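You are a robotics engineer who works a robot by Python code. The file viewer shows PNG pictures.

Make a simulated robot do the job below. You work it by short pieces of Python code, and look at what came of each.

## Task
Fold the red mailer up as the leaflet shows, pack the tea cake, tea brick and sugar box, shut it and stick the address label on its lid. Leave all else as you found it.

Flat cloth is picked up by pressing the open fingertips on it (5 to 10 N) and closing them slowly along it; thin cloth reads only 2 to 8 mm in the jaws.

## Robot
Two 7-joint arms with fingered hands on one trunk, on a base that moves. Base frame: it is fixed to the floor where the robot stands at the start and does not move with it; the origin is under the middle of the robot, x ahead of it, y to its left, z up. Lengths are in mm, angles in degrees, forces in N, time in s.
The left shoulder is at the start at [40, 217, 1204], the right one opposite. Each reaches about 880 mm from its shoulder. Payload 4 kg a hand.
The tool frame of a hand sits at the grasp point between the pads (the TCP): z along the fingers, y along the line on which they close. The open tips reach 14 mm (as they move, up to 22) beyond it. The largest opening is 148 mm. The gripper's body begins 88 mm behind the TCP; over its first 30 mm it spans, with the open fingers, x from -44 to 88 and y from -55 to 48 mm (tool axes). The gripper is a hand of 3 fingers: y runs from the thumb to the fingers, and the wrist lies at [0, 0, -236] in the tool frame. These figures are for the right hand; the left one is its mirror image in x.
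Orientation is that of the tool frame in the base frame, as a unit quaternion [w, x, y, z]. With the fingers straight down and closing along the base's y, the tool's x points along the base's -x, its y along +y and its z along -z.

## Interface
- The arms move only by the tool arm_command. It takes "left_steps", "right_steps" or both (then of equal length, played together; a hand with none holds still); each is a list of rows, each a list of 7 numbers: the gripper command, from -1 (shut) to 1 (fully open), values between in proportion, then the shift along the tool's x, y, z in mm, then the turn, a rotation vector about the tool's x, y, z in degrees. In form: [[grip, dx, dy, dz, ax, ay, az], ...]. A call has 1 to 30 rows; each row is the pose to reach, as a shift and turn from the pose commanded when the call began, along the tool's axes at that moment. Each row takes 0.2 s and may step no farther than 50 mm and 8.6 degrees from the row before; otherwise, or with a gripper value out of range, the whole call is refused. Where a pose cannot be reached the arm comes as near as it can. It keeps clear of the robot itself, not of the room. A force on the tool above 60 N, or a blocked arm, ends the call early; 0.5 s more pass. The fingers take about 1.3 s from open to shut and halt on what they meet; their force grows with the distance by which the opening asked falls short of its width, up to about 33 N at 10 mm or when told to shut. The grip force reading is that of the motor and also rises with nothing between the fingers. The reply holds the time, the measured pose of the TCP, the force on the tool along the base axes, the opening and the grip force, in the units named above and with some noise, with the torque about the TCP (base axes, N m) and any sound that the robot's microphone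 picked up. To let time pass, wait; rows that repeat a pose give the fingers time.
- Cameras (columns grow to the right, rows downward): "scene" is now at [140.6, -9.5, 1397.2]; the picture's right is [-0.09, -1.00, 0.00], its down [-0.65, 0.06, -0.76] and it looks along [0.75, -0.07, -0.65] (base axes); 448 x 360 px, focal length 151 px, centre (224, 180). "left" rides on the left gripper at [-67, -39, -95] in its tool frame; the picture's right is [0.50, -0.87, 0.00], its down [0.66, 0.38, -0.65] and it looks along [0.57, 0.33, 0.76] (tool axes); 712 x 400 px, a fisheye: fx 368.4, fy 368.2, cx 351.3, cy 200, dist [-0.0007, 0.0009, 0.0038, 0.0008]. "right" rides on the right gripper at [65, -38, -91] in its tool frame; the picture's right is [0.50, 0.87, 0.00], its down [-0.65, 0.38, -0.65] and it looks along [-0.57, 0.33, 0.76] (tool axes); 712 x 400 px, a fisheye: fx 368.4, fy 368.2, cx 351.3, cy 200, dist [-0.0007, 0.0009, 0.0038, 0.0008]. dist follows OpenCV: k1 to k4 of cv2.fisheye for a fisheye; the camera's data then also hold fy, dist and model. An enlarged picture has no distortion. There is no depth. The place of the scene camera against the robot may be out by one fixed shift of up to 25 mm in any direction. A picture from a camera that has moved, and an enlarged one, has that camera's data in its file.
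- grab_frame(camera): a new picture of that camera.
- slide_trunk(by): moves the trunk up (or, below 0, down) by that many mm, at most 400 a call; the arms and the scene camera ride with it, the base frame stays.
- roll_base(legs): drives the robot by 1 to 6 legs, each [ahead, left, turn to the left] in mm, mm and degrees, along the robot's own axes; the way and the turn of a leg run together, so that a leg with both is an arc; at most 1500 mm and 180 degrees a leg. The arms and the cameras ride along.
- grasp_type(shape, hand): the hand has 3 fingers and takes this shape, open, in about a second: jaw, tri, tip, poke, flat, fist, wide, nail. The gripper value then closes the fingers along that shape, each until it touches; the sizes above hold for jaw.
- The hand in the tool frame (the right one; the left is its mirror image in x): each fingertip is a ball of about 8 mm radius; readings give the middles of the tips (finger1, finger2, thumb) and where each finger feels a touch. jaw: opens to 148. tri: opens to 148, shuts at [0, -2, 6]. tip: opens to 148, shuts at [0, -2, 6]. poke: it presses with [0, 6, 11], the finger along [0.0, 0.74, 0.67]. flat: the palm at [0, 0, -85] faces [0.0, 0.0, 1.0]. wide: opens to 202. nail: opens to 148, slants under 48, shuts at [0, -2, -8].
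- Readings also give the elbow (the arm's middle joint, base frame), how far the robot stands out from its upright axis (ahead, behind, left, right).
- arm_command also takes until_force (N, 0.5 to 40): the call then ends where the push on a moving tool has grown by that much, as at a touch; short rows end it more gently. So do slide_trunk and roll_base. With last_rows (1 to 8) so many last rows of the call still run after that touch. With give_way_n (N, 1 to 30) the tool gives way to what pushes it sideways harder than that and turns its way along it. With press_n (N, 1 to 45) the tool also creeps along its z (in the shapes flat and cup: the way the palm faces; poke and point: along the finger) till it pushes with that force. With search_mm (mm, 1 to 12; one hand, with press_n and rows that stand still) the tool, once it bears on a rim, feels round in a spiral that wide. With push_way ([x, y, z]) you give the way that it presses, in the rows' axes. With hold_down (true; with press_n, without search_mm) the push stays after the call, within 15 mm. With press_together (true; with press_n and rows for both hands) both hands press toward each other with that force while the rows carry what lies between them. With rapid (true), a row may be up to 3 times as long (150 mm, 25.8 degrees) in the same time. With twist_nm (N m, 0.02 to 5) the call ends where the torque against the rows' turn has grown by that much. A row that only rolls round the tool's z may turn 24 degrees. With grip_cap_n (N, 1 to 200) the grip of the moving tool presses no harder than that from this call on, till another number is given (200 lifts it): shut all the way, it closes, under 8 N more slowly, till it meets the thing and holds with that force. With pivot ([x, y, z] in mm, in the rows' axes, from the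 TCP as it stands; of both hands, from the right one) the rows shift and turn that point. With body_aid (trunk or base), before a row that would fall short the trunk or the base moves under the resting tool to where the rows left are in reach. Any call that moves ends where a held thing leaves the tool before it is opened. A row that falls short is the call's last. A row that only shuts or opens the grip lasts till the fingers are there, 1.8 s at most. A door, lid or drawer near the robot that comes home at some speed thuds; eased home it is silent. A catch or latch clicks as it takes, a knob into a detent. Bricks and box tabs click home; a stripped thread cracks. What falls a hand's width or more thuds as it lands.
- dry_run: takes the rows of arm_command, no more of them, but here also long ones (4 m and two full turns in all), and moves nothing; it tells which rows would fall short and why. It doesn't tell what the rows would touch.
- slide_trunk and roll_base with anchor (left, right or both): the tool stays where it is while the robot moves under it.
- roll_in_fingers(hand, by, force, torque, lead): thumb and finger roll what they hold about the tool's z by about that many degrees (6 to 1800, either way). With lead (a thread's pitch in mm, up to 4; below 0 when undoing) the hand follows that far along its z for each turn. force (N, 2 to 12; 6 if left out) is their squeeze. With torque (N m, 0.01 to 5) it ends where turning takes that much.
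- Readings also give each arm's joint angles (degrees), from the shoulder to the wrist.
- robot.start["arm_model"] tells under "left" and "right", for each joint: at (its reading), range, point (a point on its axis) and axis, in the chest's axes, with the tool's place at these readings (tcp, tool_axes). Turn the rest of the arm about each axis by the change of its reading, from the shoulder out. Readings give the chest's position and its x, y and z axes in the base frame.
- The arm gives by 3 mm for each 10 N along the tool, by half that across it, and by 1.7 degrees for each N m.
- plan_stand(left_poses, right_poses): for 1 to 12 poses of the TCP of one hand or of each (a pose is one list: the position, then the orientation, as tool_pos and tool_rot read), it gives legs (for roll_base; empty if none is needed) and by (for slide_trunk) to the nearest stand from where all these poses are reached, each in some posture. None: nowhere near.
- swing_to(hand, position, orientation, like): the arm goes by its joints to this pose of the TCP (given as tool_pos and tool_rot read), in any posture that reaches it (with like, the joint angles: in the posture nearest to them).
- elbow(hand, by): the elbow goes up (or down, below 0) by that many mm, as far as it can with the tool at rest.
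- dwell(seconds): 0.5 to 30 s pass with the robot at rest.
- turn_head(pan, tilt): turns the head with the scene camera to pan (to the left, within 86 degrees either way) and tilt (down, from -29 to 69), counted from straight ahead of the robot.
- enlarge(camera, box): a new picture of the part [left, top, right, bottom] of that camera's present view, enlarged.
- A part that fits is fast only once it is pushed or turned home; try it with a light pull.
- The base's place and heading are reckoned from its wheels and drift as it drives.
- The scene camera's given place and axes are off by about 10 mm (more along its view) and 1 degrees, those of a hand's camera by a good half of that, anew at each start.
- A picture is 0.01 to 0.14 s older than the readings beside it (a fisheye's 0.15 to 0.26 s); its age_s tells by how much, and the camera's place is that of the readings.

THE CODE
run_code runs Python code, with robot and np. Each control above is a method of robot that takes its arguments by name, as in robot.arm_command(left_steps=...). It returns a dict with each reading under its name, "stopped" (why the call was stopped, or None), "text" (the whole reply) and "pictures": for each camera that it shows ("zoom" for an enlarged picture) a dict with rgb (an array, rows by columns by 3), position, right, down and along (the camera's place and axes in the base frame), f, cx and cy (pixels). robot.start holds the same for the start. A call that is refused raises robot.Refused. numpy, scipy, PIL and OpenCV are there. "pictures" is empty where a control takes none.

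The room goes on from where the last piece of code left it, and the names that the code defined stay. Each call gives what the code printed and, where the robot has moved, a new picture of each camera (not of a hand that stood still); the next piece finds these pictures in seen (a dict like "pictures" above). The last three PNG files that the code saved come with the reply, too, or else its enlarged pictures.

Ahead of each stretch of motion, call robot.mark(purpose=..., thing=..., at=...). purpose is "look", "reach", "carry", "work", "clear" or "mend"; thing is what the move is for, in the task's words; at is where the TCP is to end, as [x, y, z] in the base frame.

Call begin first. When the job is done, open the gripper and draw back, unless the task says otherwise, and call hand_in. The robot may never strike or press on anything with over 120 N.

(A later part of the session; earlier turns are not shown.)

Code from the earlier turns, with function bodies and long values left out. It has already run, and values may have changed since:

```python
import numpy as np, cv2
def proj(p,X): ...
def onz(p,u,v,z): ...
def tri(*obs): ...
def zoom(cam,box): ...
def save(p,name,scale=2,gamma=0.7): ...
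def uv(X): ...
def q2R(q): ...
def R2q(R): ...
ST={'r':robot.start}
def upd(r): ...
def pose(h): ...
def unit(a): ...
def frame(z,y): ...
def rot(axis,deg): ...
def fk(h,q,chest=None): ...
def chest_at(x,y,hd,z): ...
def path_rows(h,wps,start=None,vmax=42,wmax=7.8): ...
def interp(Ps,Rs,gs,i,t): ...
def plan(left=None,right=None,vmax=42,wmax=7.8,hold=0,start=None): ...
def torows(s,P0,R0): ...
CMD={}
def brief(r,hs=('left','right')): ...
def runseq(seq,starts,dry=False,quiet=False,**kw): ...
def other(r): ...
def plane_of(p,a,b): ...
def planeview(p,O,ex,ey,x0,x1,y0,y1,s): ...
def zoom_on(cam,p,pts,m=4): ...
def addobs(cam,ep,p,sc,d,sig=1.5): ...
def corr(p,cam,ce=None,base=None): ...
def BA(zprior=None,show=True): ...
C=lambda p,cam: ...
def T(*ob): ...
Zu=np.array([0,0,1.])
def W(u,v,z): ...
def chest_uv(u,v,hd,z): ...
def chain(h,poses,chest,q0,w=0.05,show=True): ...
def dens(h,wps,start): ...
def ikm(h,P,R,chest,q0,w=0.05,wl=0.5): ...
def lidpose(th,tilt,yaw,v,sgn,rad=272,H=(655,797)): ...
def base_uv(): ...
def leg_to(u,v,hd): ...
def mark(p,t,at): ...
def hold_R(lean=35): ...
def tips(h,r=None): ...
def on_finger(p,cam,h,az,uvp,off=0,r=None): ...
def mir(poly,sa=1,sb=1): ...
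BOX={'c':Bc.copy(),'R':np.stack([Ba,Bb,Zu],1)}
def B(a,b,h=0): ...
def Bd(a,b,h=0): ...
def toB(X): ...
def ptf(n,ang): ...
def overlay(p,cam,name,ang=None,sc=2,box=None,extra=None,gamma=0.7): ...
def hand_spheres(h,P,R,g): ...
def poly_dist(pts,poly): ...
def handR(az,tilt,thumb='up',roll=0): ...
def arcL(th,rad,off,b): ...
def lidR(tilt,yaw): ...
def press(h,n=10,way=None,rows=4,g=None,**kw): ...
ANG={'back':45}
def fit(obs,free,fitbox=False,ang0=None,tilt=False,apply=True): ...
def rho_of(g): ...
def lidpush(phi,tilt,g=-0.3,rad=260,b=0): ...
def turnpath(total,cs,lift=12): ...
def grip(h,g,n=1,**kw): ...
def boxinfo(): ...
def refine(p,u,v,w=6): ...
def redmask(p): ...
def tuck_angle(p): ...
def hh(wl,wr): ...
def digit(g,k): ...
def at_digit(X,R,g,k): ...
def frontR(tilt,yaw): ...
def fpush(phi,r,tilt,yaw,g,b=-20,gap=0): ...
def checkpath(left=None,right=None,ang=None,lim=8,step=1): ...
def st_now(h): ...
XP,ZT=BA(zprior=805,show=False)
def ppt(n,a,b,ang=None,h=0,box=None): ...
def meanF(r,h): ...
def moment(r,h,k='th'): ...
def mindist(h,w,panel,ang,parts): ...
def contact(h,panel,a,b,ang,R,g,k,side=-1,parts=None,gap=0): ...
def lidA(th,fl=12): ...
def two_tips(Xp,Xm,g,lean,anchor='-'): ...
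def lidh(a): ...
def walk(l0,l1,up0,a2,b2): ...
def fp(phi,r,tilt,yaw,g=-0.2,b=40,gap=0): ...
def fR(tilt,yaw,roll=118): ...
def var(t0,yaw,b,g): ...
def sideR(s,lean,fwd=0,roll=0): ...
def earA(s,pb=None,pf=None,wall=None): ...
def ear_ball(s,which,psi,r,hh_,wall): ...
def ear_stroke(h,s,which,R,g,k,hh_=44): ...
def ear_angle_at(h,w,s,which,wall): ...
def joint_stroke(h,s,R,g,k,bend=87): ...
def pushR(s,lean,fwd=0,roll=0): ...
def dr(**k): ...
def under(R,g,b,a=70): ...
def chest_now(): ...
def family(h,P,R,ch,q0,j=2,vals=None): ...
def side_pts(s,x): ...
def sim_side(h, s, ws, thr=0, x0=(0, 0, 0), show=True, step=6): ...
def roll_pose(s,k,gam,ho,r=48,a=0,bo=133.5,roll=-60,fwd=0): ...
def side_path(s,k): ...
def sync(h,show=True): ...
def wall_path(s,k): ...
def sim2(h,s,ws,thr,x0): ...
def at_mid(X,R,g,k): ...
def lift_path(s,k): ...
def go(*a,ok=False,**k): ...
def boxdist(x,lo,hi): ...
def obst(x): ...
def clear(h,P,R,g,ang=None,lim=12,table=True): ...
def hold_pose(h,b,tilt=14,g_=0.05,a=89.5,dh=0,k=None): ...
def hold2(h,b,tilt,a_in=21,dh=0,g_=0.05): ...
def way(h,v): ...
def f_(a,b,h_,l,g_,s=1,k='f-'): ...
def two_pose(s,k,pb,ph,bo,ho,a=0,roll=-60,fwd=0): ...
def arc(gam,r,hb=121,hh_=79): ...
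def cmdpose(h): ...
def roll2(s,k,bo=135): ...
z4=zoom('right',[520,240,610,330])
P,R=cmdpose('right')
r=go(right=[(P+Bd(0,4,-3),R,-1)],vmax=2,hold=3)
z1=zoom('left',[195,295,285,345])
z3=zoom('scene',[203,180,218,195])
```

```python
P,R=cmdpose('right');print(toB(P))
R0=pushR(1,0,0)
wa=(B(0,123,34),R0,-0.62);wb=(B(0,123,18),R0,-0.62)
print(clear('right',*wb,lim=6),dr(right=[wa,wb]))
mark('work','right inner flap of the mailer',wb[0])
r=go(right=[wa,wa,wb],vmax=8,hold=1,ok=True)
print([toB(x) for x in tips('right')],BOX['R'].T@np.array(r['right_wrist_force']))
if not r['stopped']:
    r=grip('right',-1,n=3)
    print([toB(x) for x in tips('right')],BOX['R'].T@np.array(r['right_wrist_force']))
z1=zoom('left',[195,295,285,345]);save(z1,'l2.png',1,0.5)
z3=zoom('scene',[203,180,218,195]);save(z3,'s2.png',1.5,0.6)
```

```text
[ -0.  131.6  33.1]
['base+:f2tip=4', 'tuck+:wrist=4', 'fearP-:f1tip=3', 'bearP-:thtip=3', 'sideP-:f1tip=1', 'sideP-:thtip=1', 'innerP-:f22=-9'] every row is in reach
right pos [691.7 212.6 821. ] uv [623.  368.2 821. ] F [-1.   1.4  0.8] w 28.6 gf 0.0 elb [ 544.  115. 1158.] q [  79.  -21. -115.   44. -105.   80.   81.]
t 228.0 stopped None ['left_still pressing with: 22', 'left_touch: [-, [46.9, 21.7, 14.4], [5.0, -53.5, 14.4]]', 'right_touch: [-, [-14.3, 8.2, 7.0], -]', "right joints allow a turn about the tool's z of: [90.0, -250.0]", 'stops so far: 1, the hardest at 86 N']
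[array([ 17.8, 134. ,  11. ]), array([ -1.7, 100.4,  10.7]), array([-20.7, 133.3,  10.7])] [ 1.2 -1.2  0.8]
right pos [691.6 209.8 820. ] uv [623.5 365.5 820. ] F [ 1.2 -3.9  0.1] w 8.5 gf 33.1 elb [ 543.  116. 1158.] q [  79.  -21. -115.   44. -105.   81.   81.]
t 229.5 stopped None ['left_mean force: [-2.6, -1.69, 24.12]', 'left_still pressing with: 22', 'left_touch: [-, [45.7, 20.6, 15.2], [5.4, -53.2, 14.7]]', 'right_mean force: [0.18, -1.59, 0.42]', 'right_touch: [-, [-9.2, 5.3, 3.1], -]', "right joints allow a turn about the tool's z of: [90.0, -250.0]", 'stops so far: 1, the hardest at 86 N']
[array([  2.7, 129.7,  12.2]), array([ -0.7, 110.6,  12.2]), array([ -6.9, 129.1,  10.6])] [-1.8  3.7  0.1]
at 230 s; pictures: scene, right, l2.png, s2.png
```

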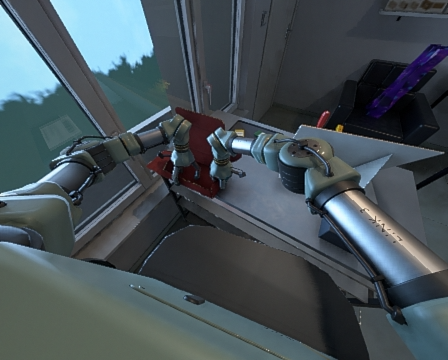

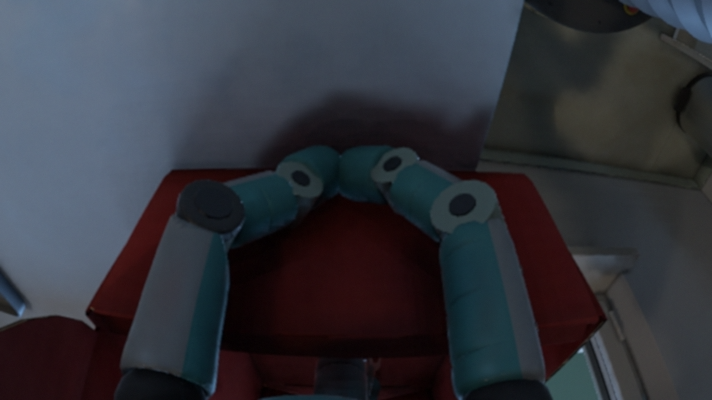

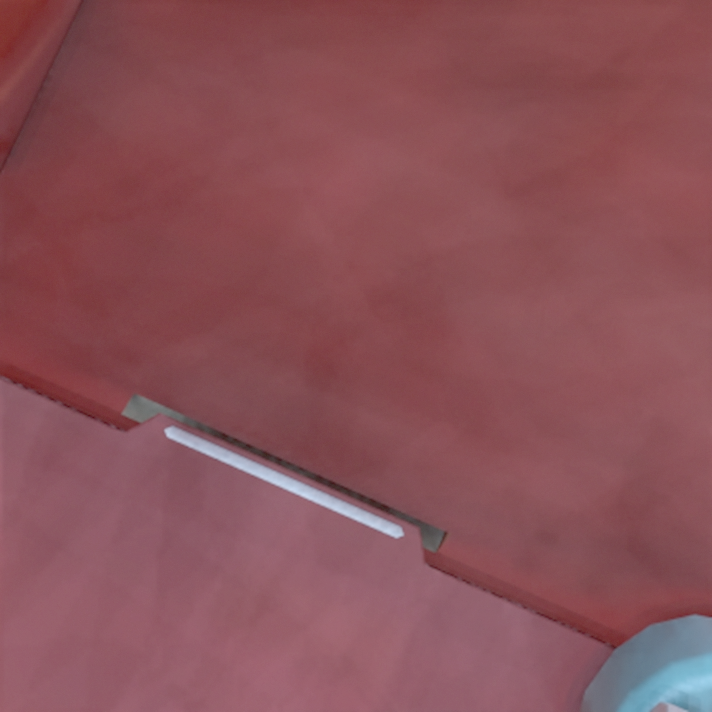

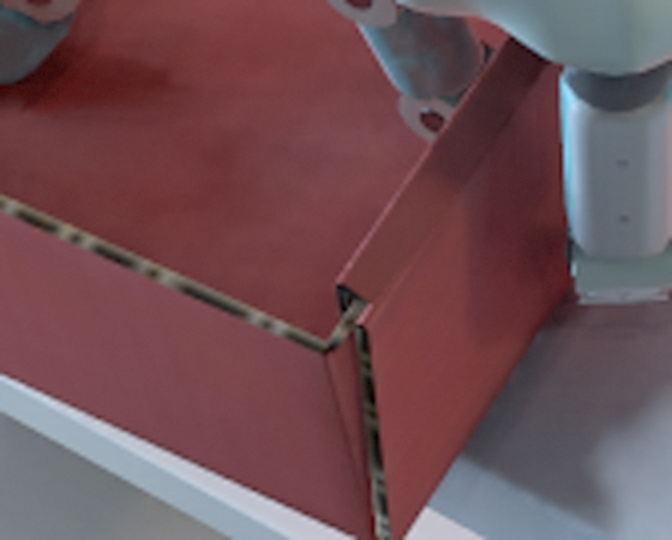

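```python
r=grip('right',-1,n=3,grip_cap_n=4)
print([toB(x) for x in tips('right')],BOX['R'].T@np.array(r['right_wrist_force']))
z1=zoom('left',[195,295,285,345]);save(z1,'l2.png',1,0.5)
z3=zoom('scene',[203,180,218,195]);save(z3,'s2.png',1.5,0.6)
z4=zoom('right',[540,270,630,360]);save(z4,'r2.png',1,0.45)
```

```text
right pos [692.  211.  820.3] uv [623.6 366.7 820.3] F [-0.6 -4.2 -0.2] w 7.6 gf 4.8 elb [ 544.  114. 1157.] q [  79.  -21. -115.   44. -105.   81.   82.]
t 230.7 stopped None ['left_mean force: [-2.13, -1.33, 23.8]', 'left_still pressing with: 22', 'left_touch: [-, [43.7, 21.4, 14.4], [4.9, -53.8, 13.8]]', 'right_mean force: [0.03, -4.52, -0.18]', 'right_touch: [-, [-9.4, 4.9, 4.8], [-2.1, -5.1, 5.6]]', "right joints allow a turn about the tool's z of: [90.0, -250.0]", 'stops so far: 1, the hardest at 86 N']
[array([  2.7, 128. ,  12.3]), array([ -2.4, 107.5,  11.9]), array([ -9. , 128.5,  10. ])] [-0.   4.2 -0.2]
at 231 s; pictures: scene, l2.png, s2.png, r2.png
```

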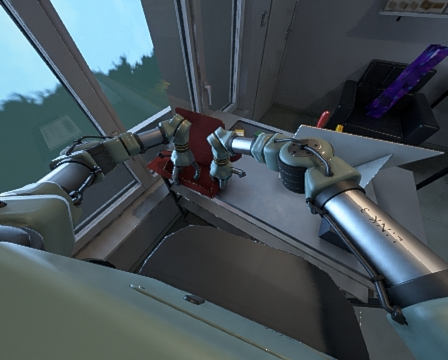

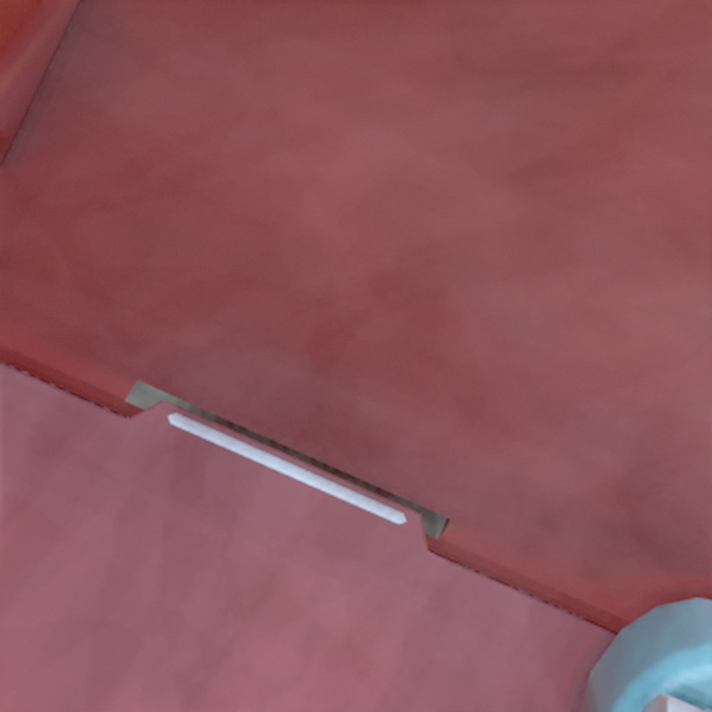

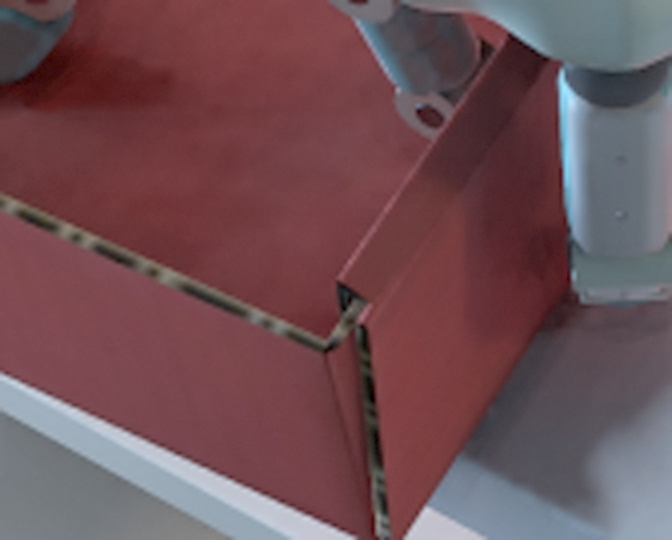

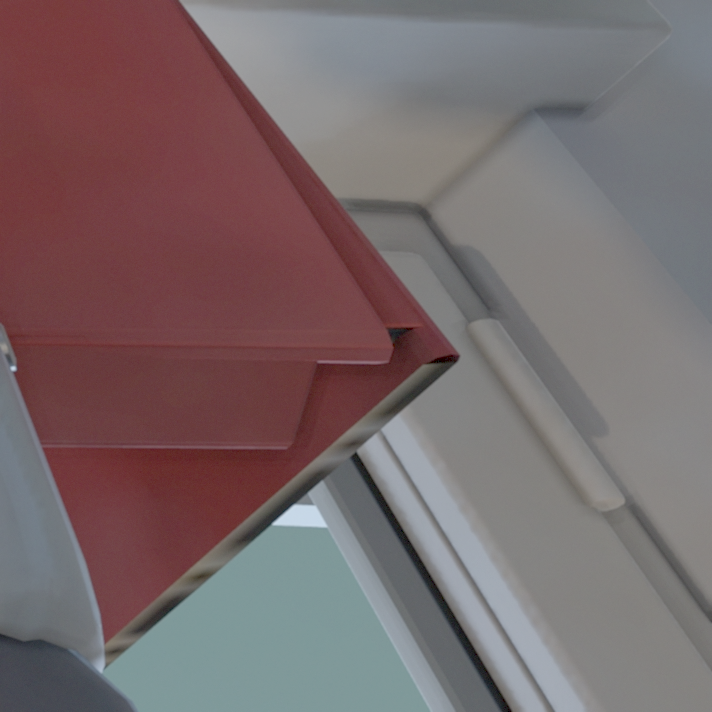

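```python
q=C(z4,'right');X=B(75.5,122,78)
J=np.stack([(proj(q,X+Bd(*e))-proj(q,X)) for e in ((0,-1,0),(0,0,1))],1);print(J,proj(q,X))
print('spine',np.linalg.solve(J,np.array([291-316,447-365.])))
print('front top corner',toB(onz(q,458,358,ZT+73)),'side top corner',toB(onz(q,391,350,ZT+76)))
z5=zoom('right',[50,280,140,370]);save(z5,'r3.png',1,0.4)
z6=zoom('left',[330,330,420,400]);save(z6,'l3.png',1,0.5)
```

```text
[[-9.  10.3]
 [ 8.3 17. ]] [339.8 380.7]
spine [5.3 2.2]
front top corner [ 89.3 115.3  73. ] side top corner [ 79.8 121.8  76. ]
at 231 s; pictures: r3.png, l3.png
```

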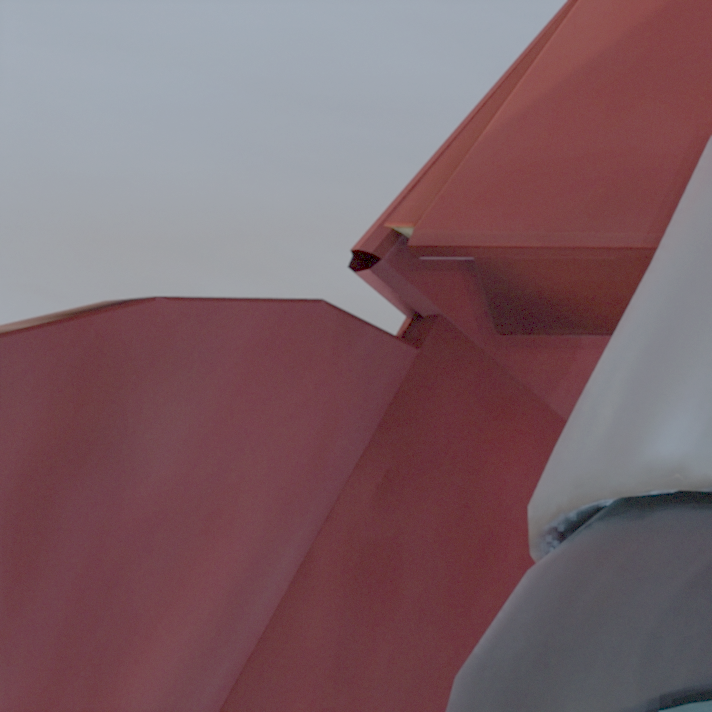

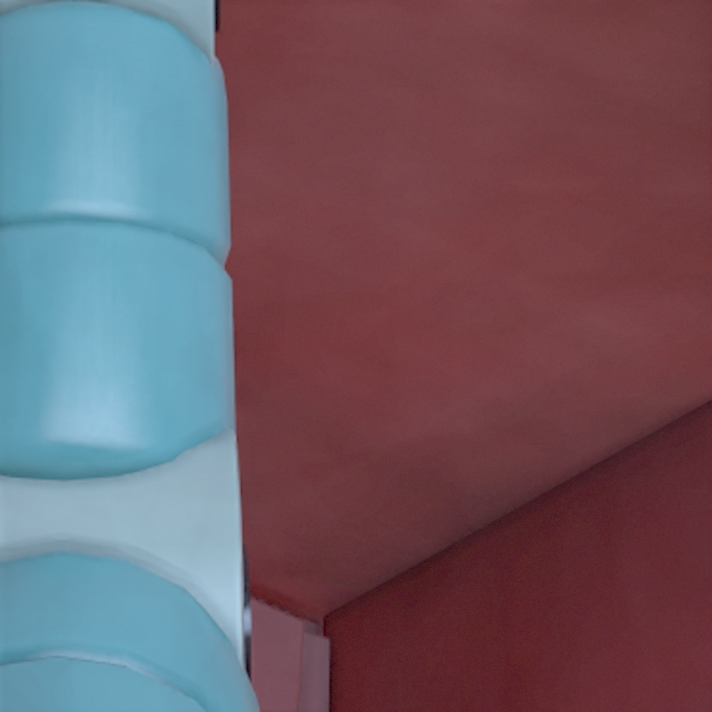

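```python
r=upd(robot.arm_command(right_steps=[[-1,0,0,0,0,0,0]]*6,press_n=20,push_way=way('right',-Zu),grip_cap_n=10));CMD.pop('right',None);brief(r,('right',))
print([toB(x) for x in tips('right')],BOX['R'].T@np.array(r['right_wrist_force']))
z1=zoom('left',[195,295,285,345]);save(z1,'l2.png',1,0.5)
z4=zoom('right',[540,270,630,360]);save(z4,'r2.png',1,0.45)
```

```text
right pos [692.5 211.2 815. ] uv [624.1 367.  815. ] F [-2.9 -6.9 17.8] w 9.3 gf 9.6 elb [ 541.  115. 1146.] q [  78.  -21. -115.   43. -105.   80.   81.]
t 232.1 stopped None ['left_mean force: [-0.97, -1.39, 23.23]', 'left_still pressing with: 22', 'left_touch: [-, [44.9, 20.0, 15.1], [5.0, -53.0, 14.8]]', 'right_mean force: [-1.78, -6.54, 13.31]', 'right_touch: [-, [-9.7, 5.8, 5.5], [-2.0, -4.1, 4.8]]', "right joints allow a turn about the tool's z of: [90.0, -250.0]", 'stops so far: 1, the hardest at 86 N']
[array([  2.5, 129.1,   8.5]), array([ -2.5, 108.9,   8. ]), array([ -9.6, 128. ,   6. ])] [ 1.8  7.3 17.8]
at 232 s; pictures: scene, right, l2.png, r2.png
```

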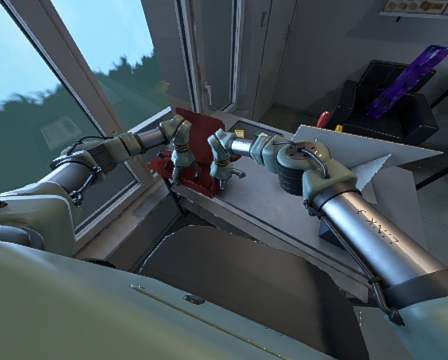

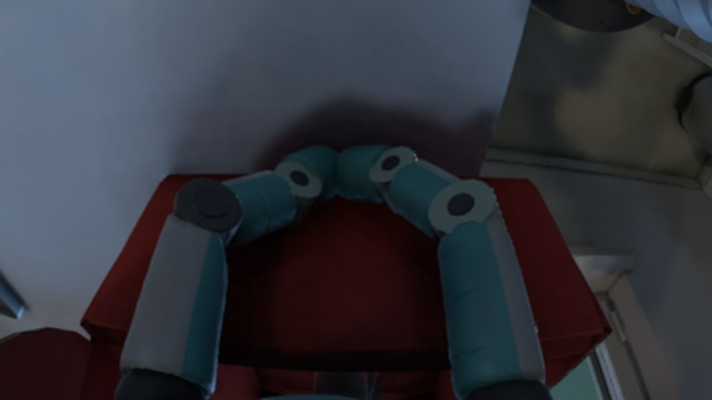

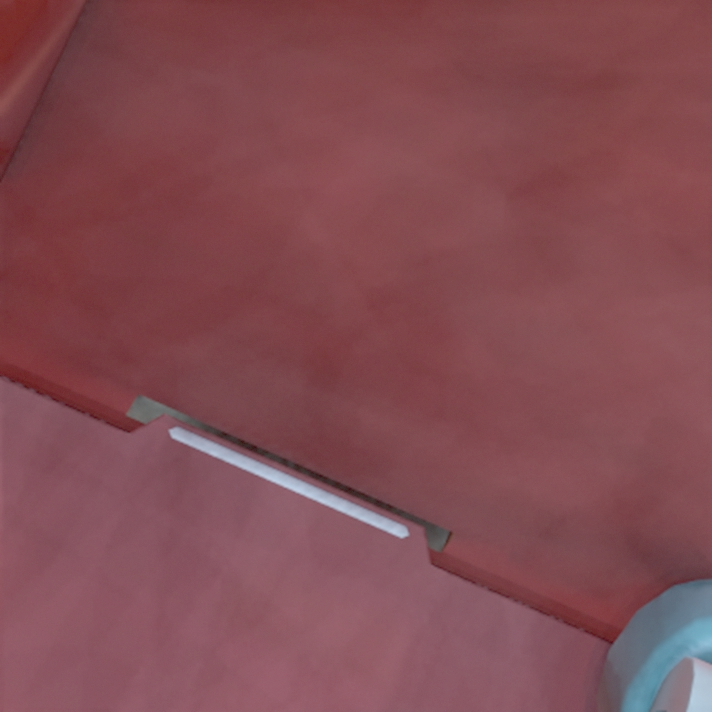

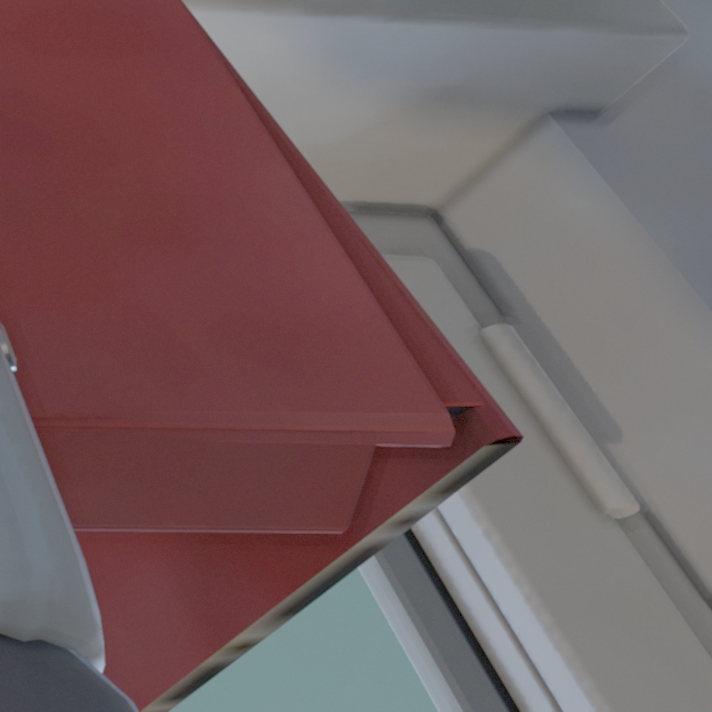

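```python
r=grip('right',-1,n=1,grip_cap_n=3)
sync('left');P,R=pose('left')
w1=(P+Zu*3,R,0.1);w2=(P+Zu*3+Bd(-9,0,0),R,0.1)
mark('work','front wall of the mailer',w2[0])
r=go(left=[w1,w2],vmax=5,hold=2)
print([toB(x) for x in tips('left')],BOX['R'].T@np.array(r['left_wrist_force']),BOX['R'].T@np.array(r['right_wrist_force']))
z1=zoom('left',[195,295,285,345]);save(z1,'l2.png',1,0.5)
z4=zoom('right',[540,270,630,360]);save(z4,'r2.png',1,0.45)
```

```text
right pos [692.7 211.1 814.6] uv [624.3 367.  814.6] F [-2.7 -6.4 18. ] w 9.4 gf 3.1 elb [ 541.  115. 1146.] q [  78.  -21. -115.   43. -105.   80.   81.]
t 232.9 stopped None ['left_mean force: [-0.79, -1.11, 23.35]', 'left_still pressing with: 22', 'left_touch: [-, [45.2, 19.4, 15.1], [5.9, -52.7, 13.7]]', 'right_mean force: [-2.03, -7.05, 17.88]', 'right_touch: [-, [-10.4, 5.6, 7.1], [-2.0, -4.2, 6.7]]', "right joints allow a turn about the tool's z of: [90.0, -250.0]", 'stops so far: 1, the hardest at 86 N']
sync left [ -3.8   2.2 -11.1]
left pos [684.1 385.6 825. ] uv [575.2 534.6 825. ] F [-1.9  1.4 -1.1] w 81.8 gf 0.1 elb [ 352.  597. 1097.] q [  60.   44.  -70.   79. -145.  117.   44.]
t 234.9 stopped None ['left_mean force: [-1.51, 1.38, -0.03]', 'left_touch: [[-37.7, 21.3, 3.7], -, -]', 'right_mean force: [-0.51, -4.08, 19.13]', 'right_touch: [-, [-10.3, 8.8, 7.5], [-0.5, -6.0, 9.5]]', "left joints allow a turn about the tool's z of: [230.0, -140.0]", 'stops so far: 1, the hardest at 86 N']
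[array([ 82.5, -48.1,  25.8]), array([ 8.5, -3.9,  9.1]), array([  9.2, -89. ,  10. ])] [ 2.1 -1.1 -1.1] [ 0.5  4.1 18.3]
at 235 s; pictures: scene, left, l2.png, r2.png
```

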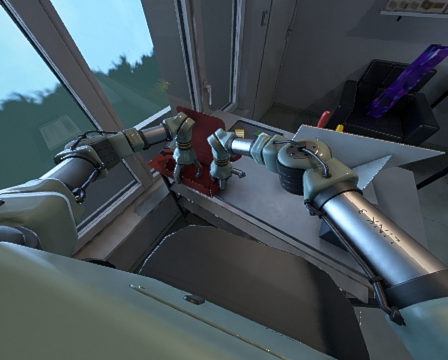

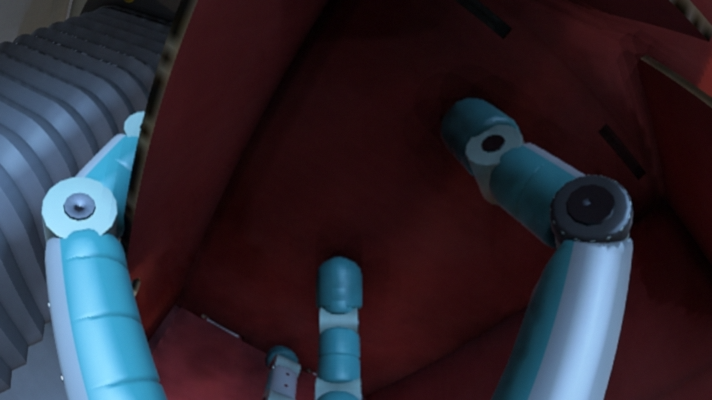

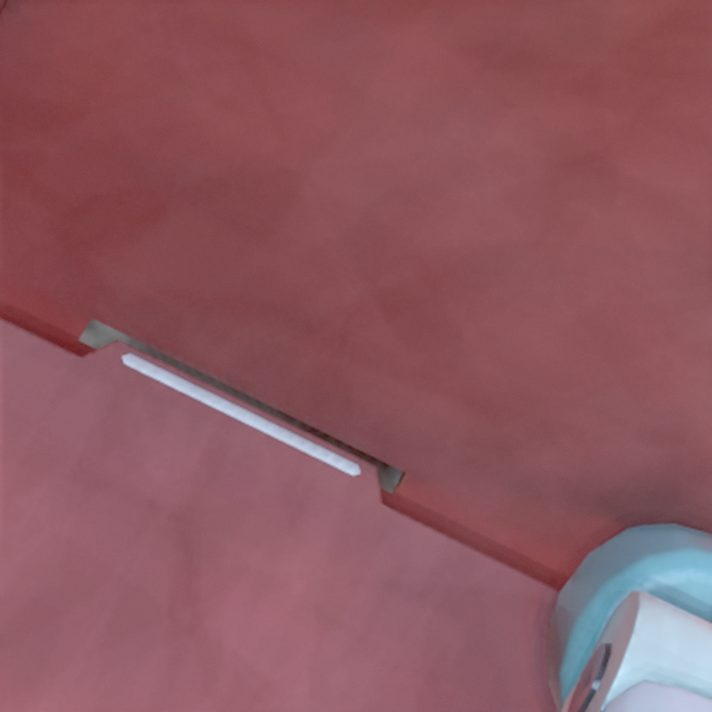

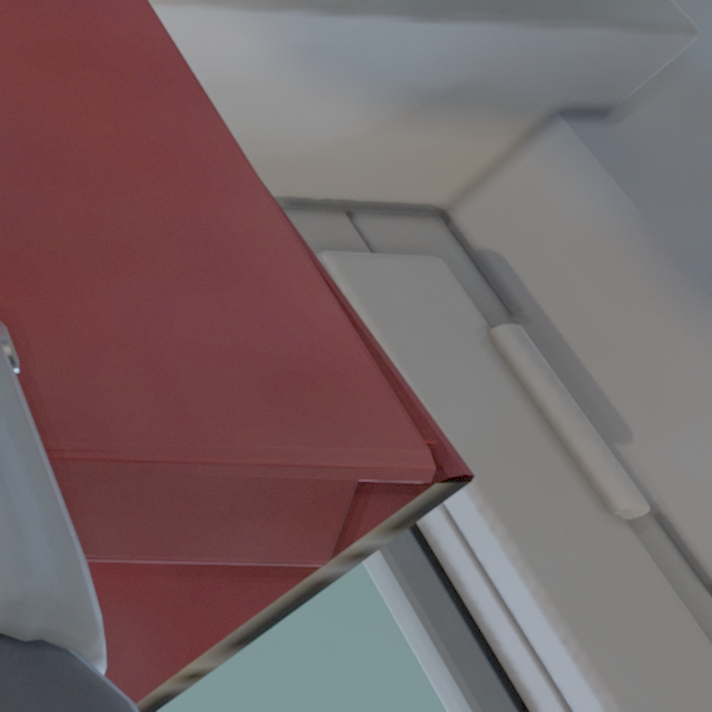

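```python
p=zoom('scene',[150,125,240,195]);save(p,'s1.png');overlay(p,'scene','s1o.png',dict(ANG,front=86,back=85,sideP=90,spineP=68,innerP=112))
pw=zoom('scene',[130,85,270,220]);save(pw,'s2.png')
```

```text
at 235 s; pictures: s1.png, s1o.png, s2.png
```

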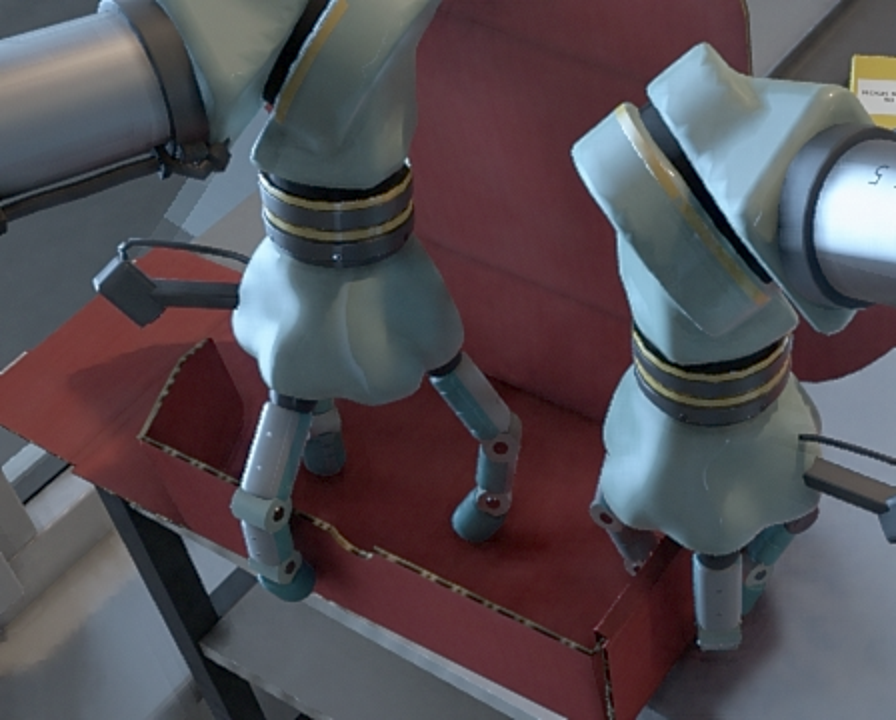

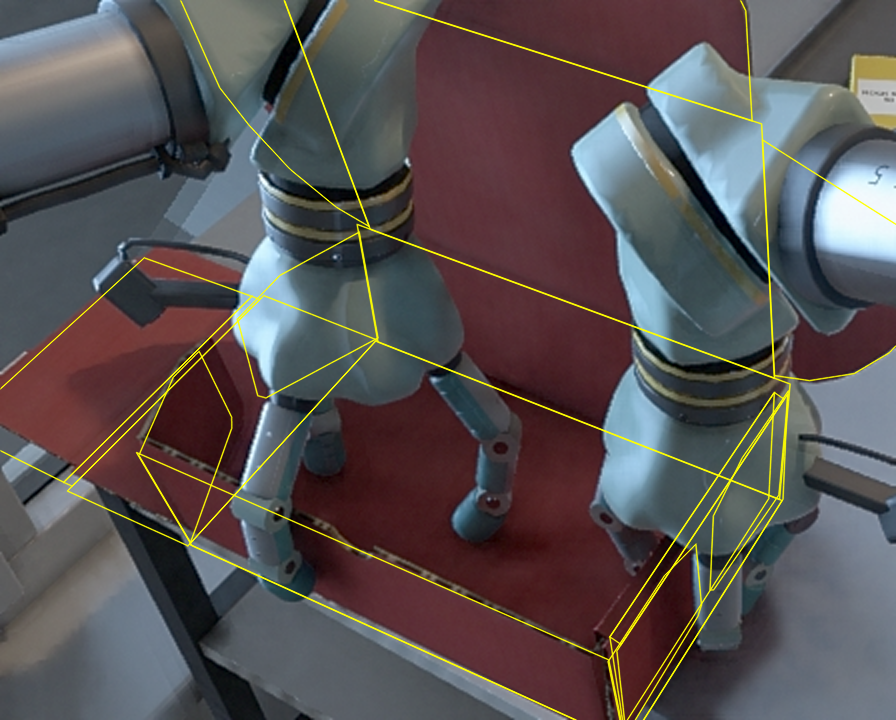

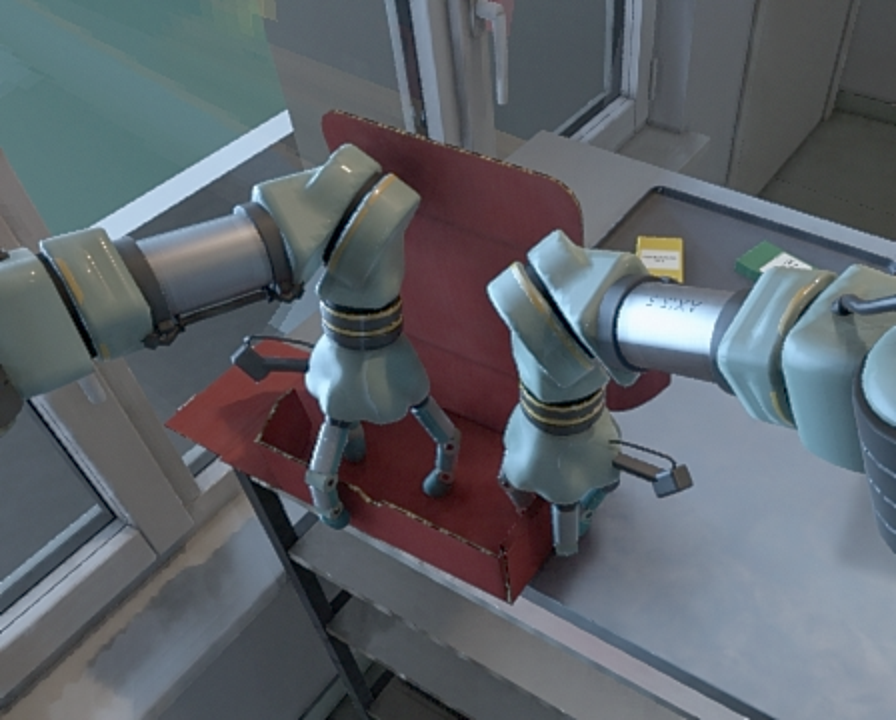

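```python
ANG.update(front=86,back=85,sideP=90,spineP=68,innerP=112,fearP=90,bearP=90)
pr=robot.grab_frame(camera='right')['pictures']['right'];pl=seen['left']
obs=[(p,'scene',2,[('front',152.3,-121,140,438),('front',152.3,121,594,653),('sideP',79,198.5,604,645),('sideM',79,-198.5,72,474)]),
     (pw,'scene',2,[('innerM',73,-278,165,425),('base',78,122.5,510,602)]),(pl,'left',1,[('base',78,119,174,304)])]
ang,box=fit(obs,['front'],fitbox=True);boxinfo()
print([toB(x) for x in tips('right')])
def tiltR(R,az,t):   # wrist leans toward box azimuth az by t
    d=Bd(np.cos(np.radians(az)),np.sin(np.radians(az)),0);return rot(np.cross(Zu,d),t+1e-9)@R
Rv=hold_pose('left',0,0)[1]
for az,t,roll,g_ in ((-60,20,0,0.1),(-60,28,0,0.1),(-75,25,0,0.1),(-90,25,0,0.1),(-45,20,0,0.1),(-60,20,15,0.1),(-60,20,0,0.4),(-60,12,0,0.5)):
    R=tiltR(rot(Zu,roll+1e-9)@Rv,az,t);w=at_digit(B(54,120,89),R,g_,'f+')
    print((az,t,roll,g_),hh(w,st_now('right')),[c for c in clear('left',*w,lim=8) if ':f1' not in c],dr(left=[(pose('left')[0]+Bd(15,0,95),pose('left')[1],0.1),w])[:90])
```

```text
{'front': 85.9} box [ 4.4  2.3 -2. ] res [-1.  -1.3  0.4  0.5 -0.2  0.2  0.7 -1.3 -1.   0.5  1.4  0.8  0.3 -0.5]
box centre [614.7 494.  804.2] yaw(a from -u) 2.9 up [0.0, 0.0, 1.0]
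[array([  2. , 130.4,   4.5]), array([ -3.9, 108.3,   7.1]), array([-10.2, 129.5,   4.6])]
(-60, 20, 0, 0.1) (8, 'f11', 'palm') [] every row is in reach
(-60, 28, 0, 0.1) (11, 'f12', 'palm') [] every row is in reach
(-75, 25, 0, 0.1) (9, 'f11', 'palm') [] every row is in reach
(-90, 25, 0, 0.1) (6, 'f11', 'palm') [] every row is in reach
(-45, 20, 0, 0.1) (9, 'f11', 'palm') [] every row is in reach
(-60, 20, 15, 0.1) (7, 'f12', 'palm') ['front+:th2=-0'] every row is in reach
(-60, 20, 0, 0.4) (11, 'f12', 'palm') [] every row is in reach
(-60, 12, 0, 0.5) (9, 'f12', 'palm') [] every row is in reach
at 235 s; pictures: scene
```

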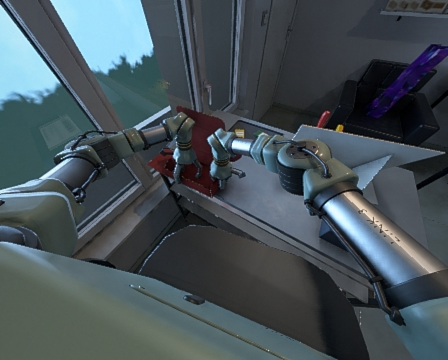

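```python
Rp_=tiltR(Rv,-60,26);gl=0.25
P,R=cmdpose('left')
w1=(P+Bd(14,0,15),R,0.1);w2=(P+Bd(28,10,85),tiltR(Rv,180,4),0.15);w3=at_digit(B(58,95,108),Rp_,gl,'f+');w4=at_digit(B(56,119,100),Rp_,gl,'f+');w5=at_digit(B(56,119,91),Rp_,gl,'f+')
Lp=[w1,w2,w3,w4,w5];checkpath(left=Lp,lim=5);t=dr(left=Lp);print(t)
if 'every row' in t:
    mark('reach','right side wall of the mailer',w5[0])
    r=go(left=Lp,vmax=35)
    print([toB(x) for x in tips('left')])
    p=zoom('scene',[195,160,235,200]);save(p,'s1.png',1.2)
    z4=zoom('right',[440,270,630,400]);save(z4,'r2.png',1,0.45)
```

```text
11 steps
   (0, ['l:tuck+:wrist=4'])
   (8, [(18, 'f12', 'palm')])
   (9, [(13, 'f12', 'palm')])
   (10, ['l:spineP-:f1tip=3', 'l:innerP+:f1tip=4', (13, 'f12', 'palm')])
every row is in reach
left pos [619.9 278.1 878.6] uv [537.9 415.1 878.6] F [-1.  -0.7  0. ] w 91.9 gf 0.1 elb [ 238.  630. 1062.] q [  36.   56.  -44.  116. -132.   92.   69.]
t 237.4 stopped None ['right_touch: [-, [-9.8, 9.5, 8.5], [-0.9, -5.2, 9.2]]', "left joints allow a turn about the tool's z of: [250.0, -130.0]", 'stops so far: 1, the hardest at 86 N']
[array([132.7,  78.8,  58.6]), array([ 53.8, 119.7,  91.5]), array([52.4, 31.8, 56.6])]
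at 237 s; pictures: scene, left, s1.png, r2.png
```

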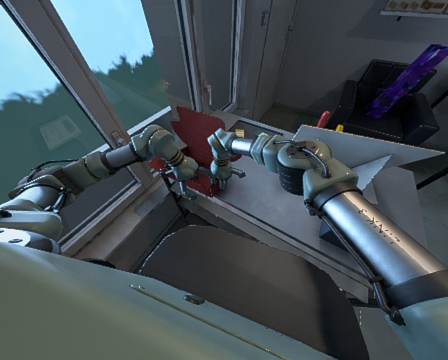

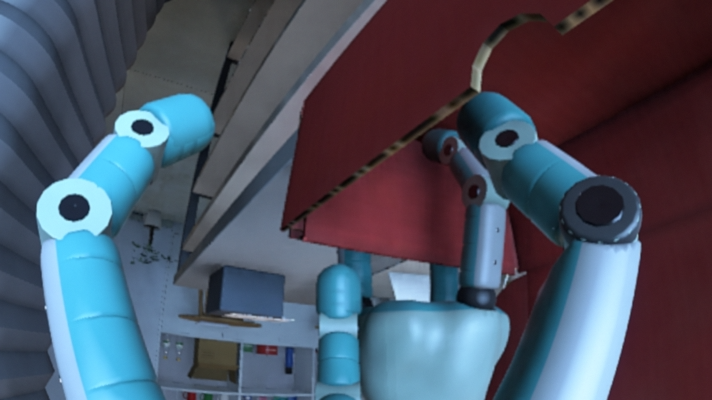

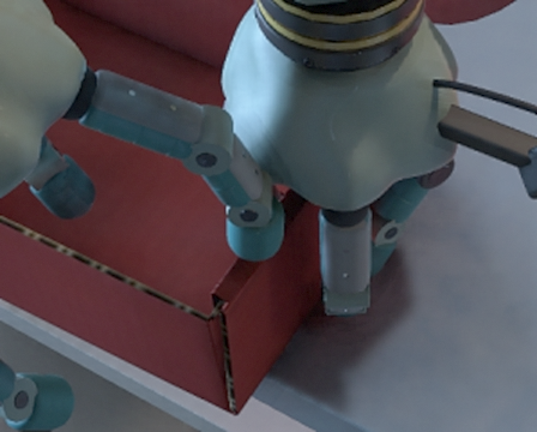

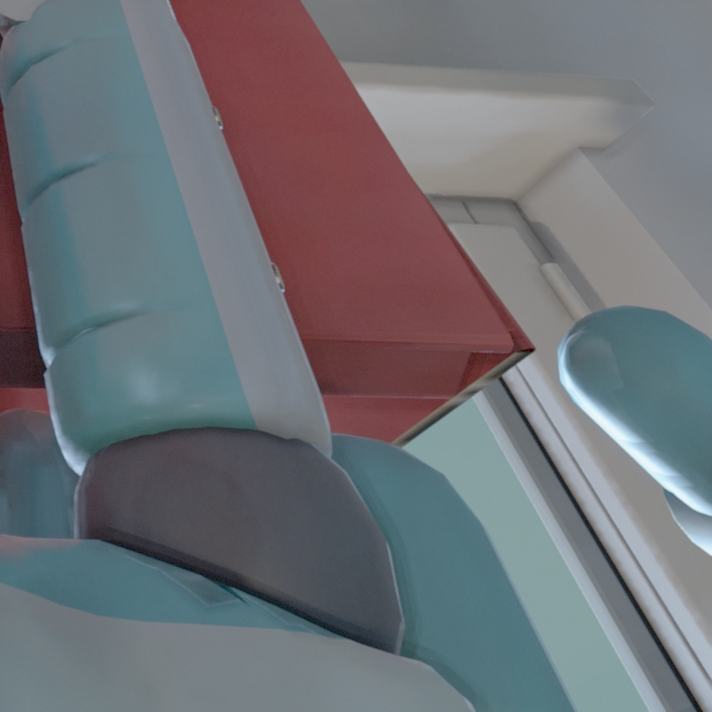

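```python
pl=seen['left'];zl=zoom('left',[260,190,400,330]);save(zl,'l2.png',1.2,0.6)
zs=zoom('scene',[207,172,222,187]);save(zs,'s1.png',2,0.6)
ql=C(zl,'left');qs=C(zs,'scene');tp=tips('left')[1]
print('tip px left',proj(ql,tp)*1.2,'scene',proj(qs,tp)*2)
for b in (114,119,124):print(b,(proj(ql,B(54,b,80.5))*1.2).round(),(proj(qs,B(54,b,80.5))*2).round())
```

```text
tip px left [503.9 546.1] scene [405.1 428.5]
114 [543. 391.] [371. 463.]
119 [510. 404.] [404. 479.]
124 [479. 417.] [438. 495.]
at 237 s; pictures: l2.png, s1.png
```

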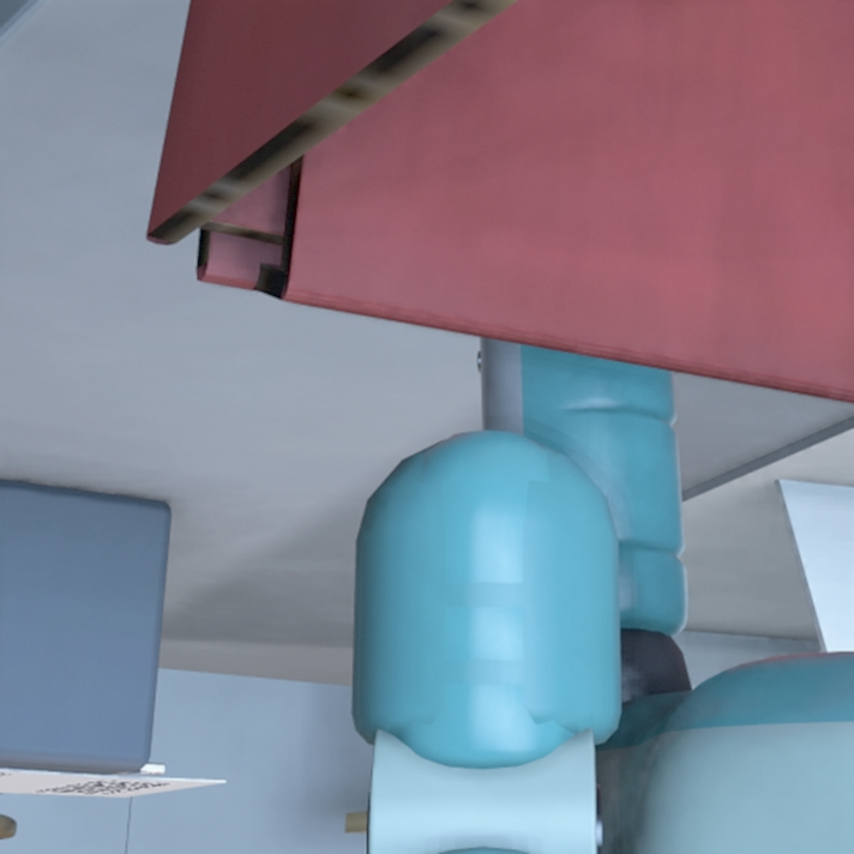

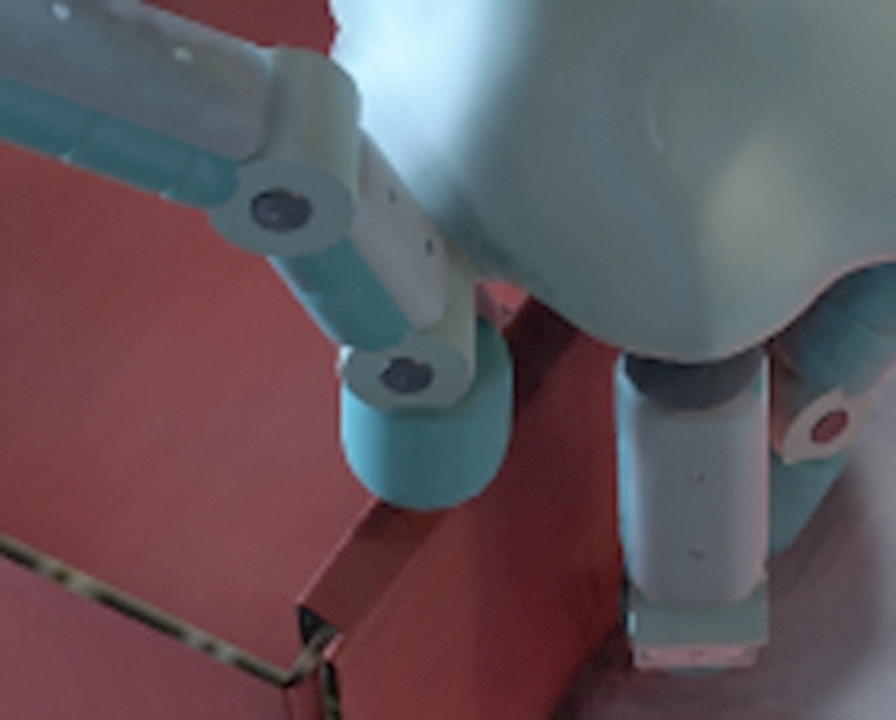

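```python
mark('work','right side wall of the mailer',pose('left')[0]-Zu*8)
P,R=cmdpose('left')
seq,st=plan([(P-Zu*4+Bd(0,-1,0),R,gl)],None,4,5,7,{h:cmdpose(h) for h in ('left','right')})
r=runseq(seq,st,press_n=18,push_way=way('left',-Zu))
print([toB(x) for x in tips('left')],BOX['R'].T@np.array(r['left_wrist_force']),BOX['R'].T@np.array(r['right_wrist_force']))
zl=zoom('left',[260,90,480,310]);save(zl,'l2.png',1.2,0.6)
z4=zoom('right',[540,270,630,360]);save(z4,'r2.png',1,0.45)
```

```text
left pos [619.  277.2 845.8] uv [537.2 414.  845.8] F [-0.3 -4.7  1.8] w 91.1 gf 0.1 elb [ 234.  623. 1046.] q [  32.   54.  -44.  114. -133.   88.   68.]
t 239.8 stopped None ['left_mean force: [-0.96, -2.73, 5.74]', 'left_touch: [-, [43.6, 20.8, 1.6], -]', 'right_mean force: [0.77, -0.12, 18.31]', 'right_touch: [-, [-13.2, 7.1, 6.9], [0.2, -5.9, 11.1]]', "left joints allow a turn about the tool's z of: [260.0, -130.0]", 'stops so far: 1, the hardest at 86 N']
[array([133.4,  79.6,  25.7]), array([ 56.3, 117.1,  57.5]), array([52.8, 33.1, 23.8])] [-0.6  4.7  1.8] [-0.7 -2.8 17.8]
at 240 s; pictures: scene, left, l2.png, r2.png
```

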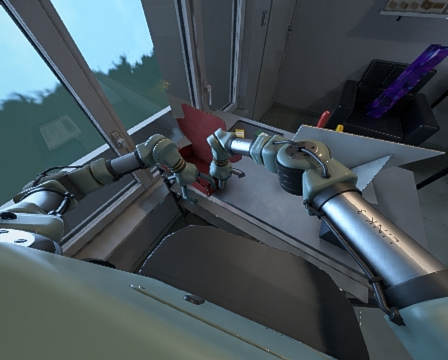

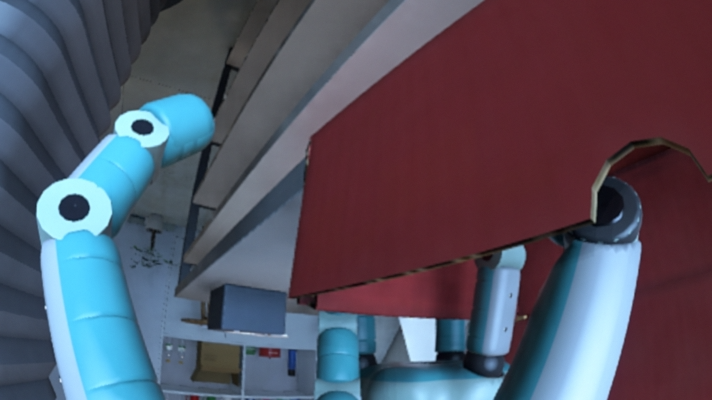

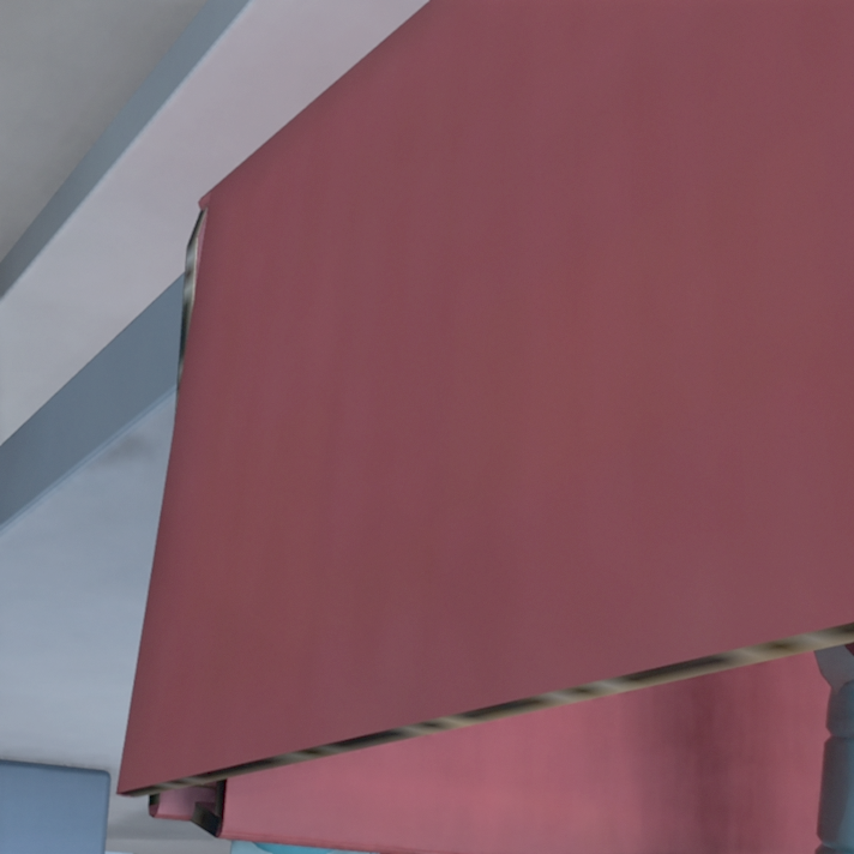

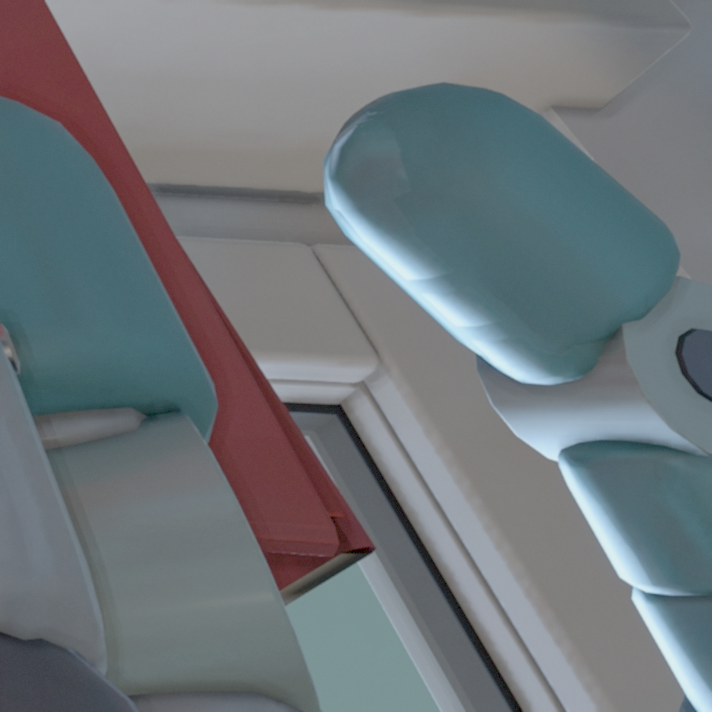

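```python
p=zoom('scene',[150,125,240,205]);save(p,'s1.png')
pw=zoom('scene',[110,85,270,220]);save(pw,'s2.png')
pr=robot.grab_frame(camera='right')['pictures']['right'];save(pr,'r1.png',1.5,0.55)
print([toB(x) for x in tips('right')],ST['r']['right_width'])
```

```text
[array([  3.1, 127.5,   7. ]), array([ -3. , 104.1,   6.7]), array([ -9.3, 127. ,   5.8])] 9.5
at 240 s; pictures: s1.png, s2.png, r1.png
```

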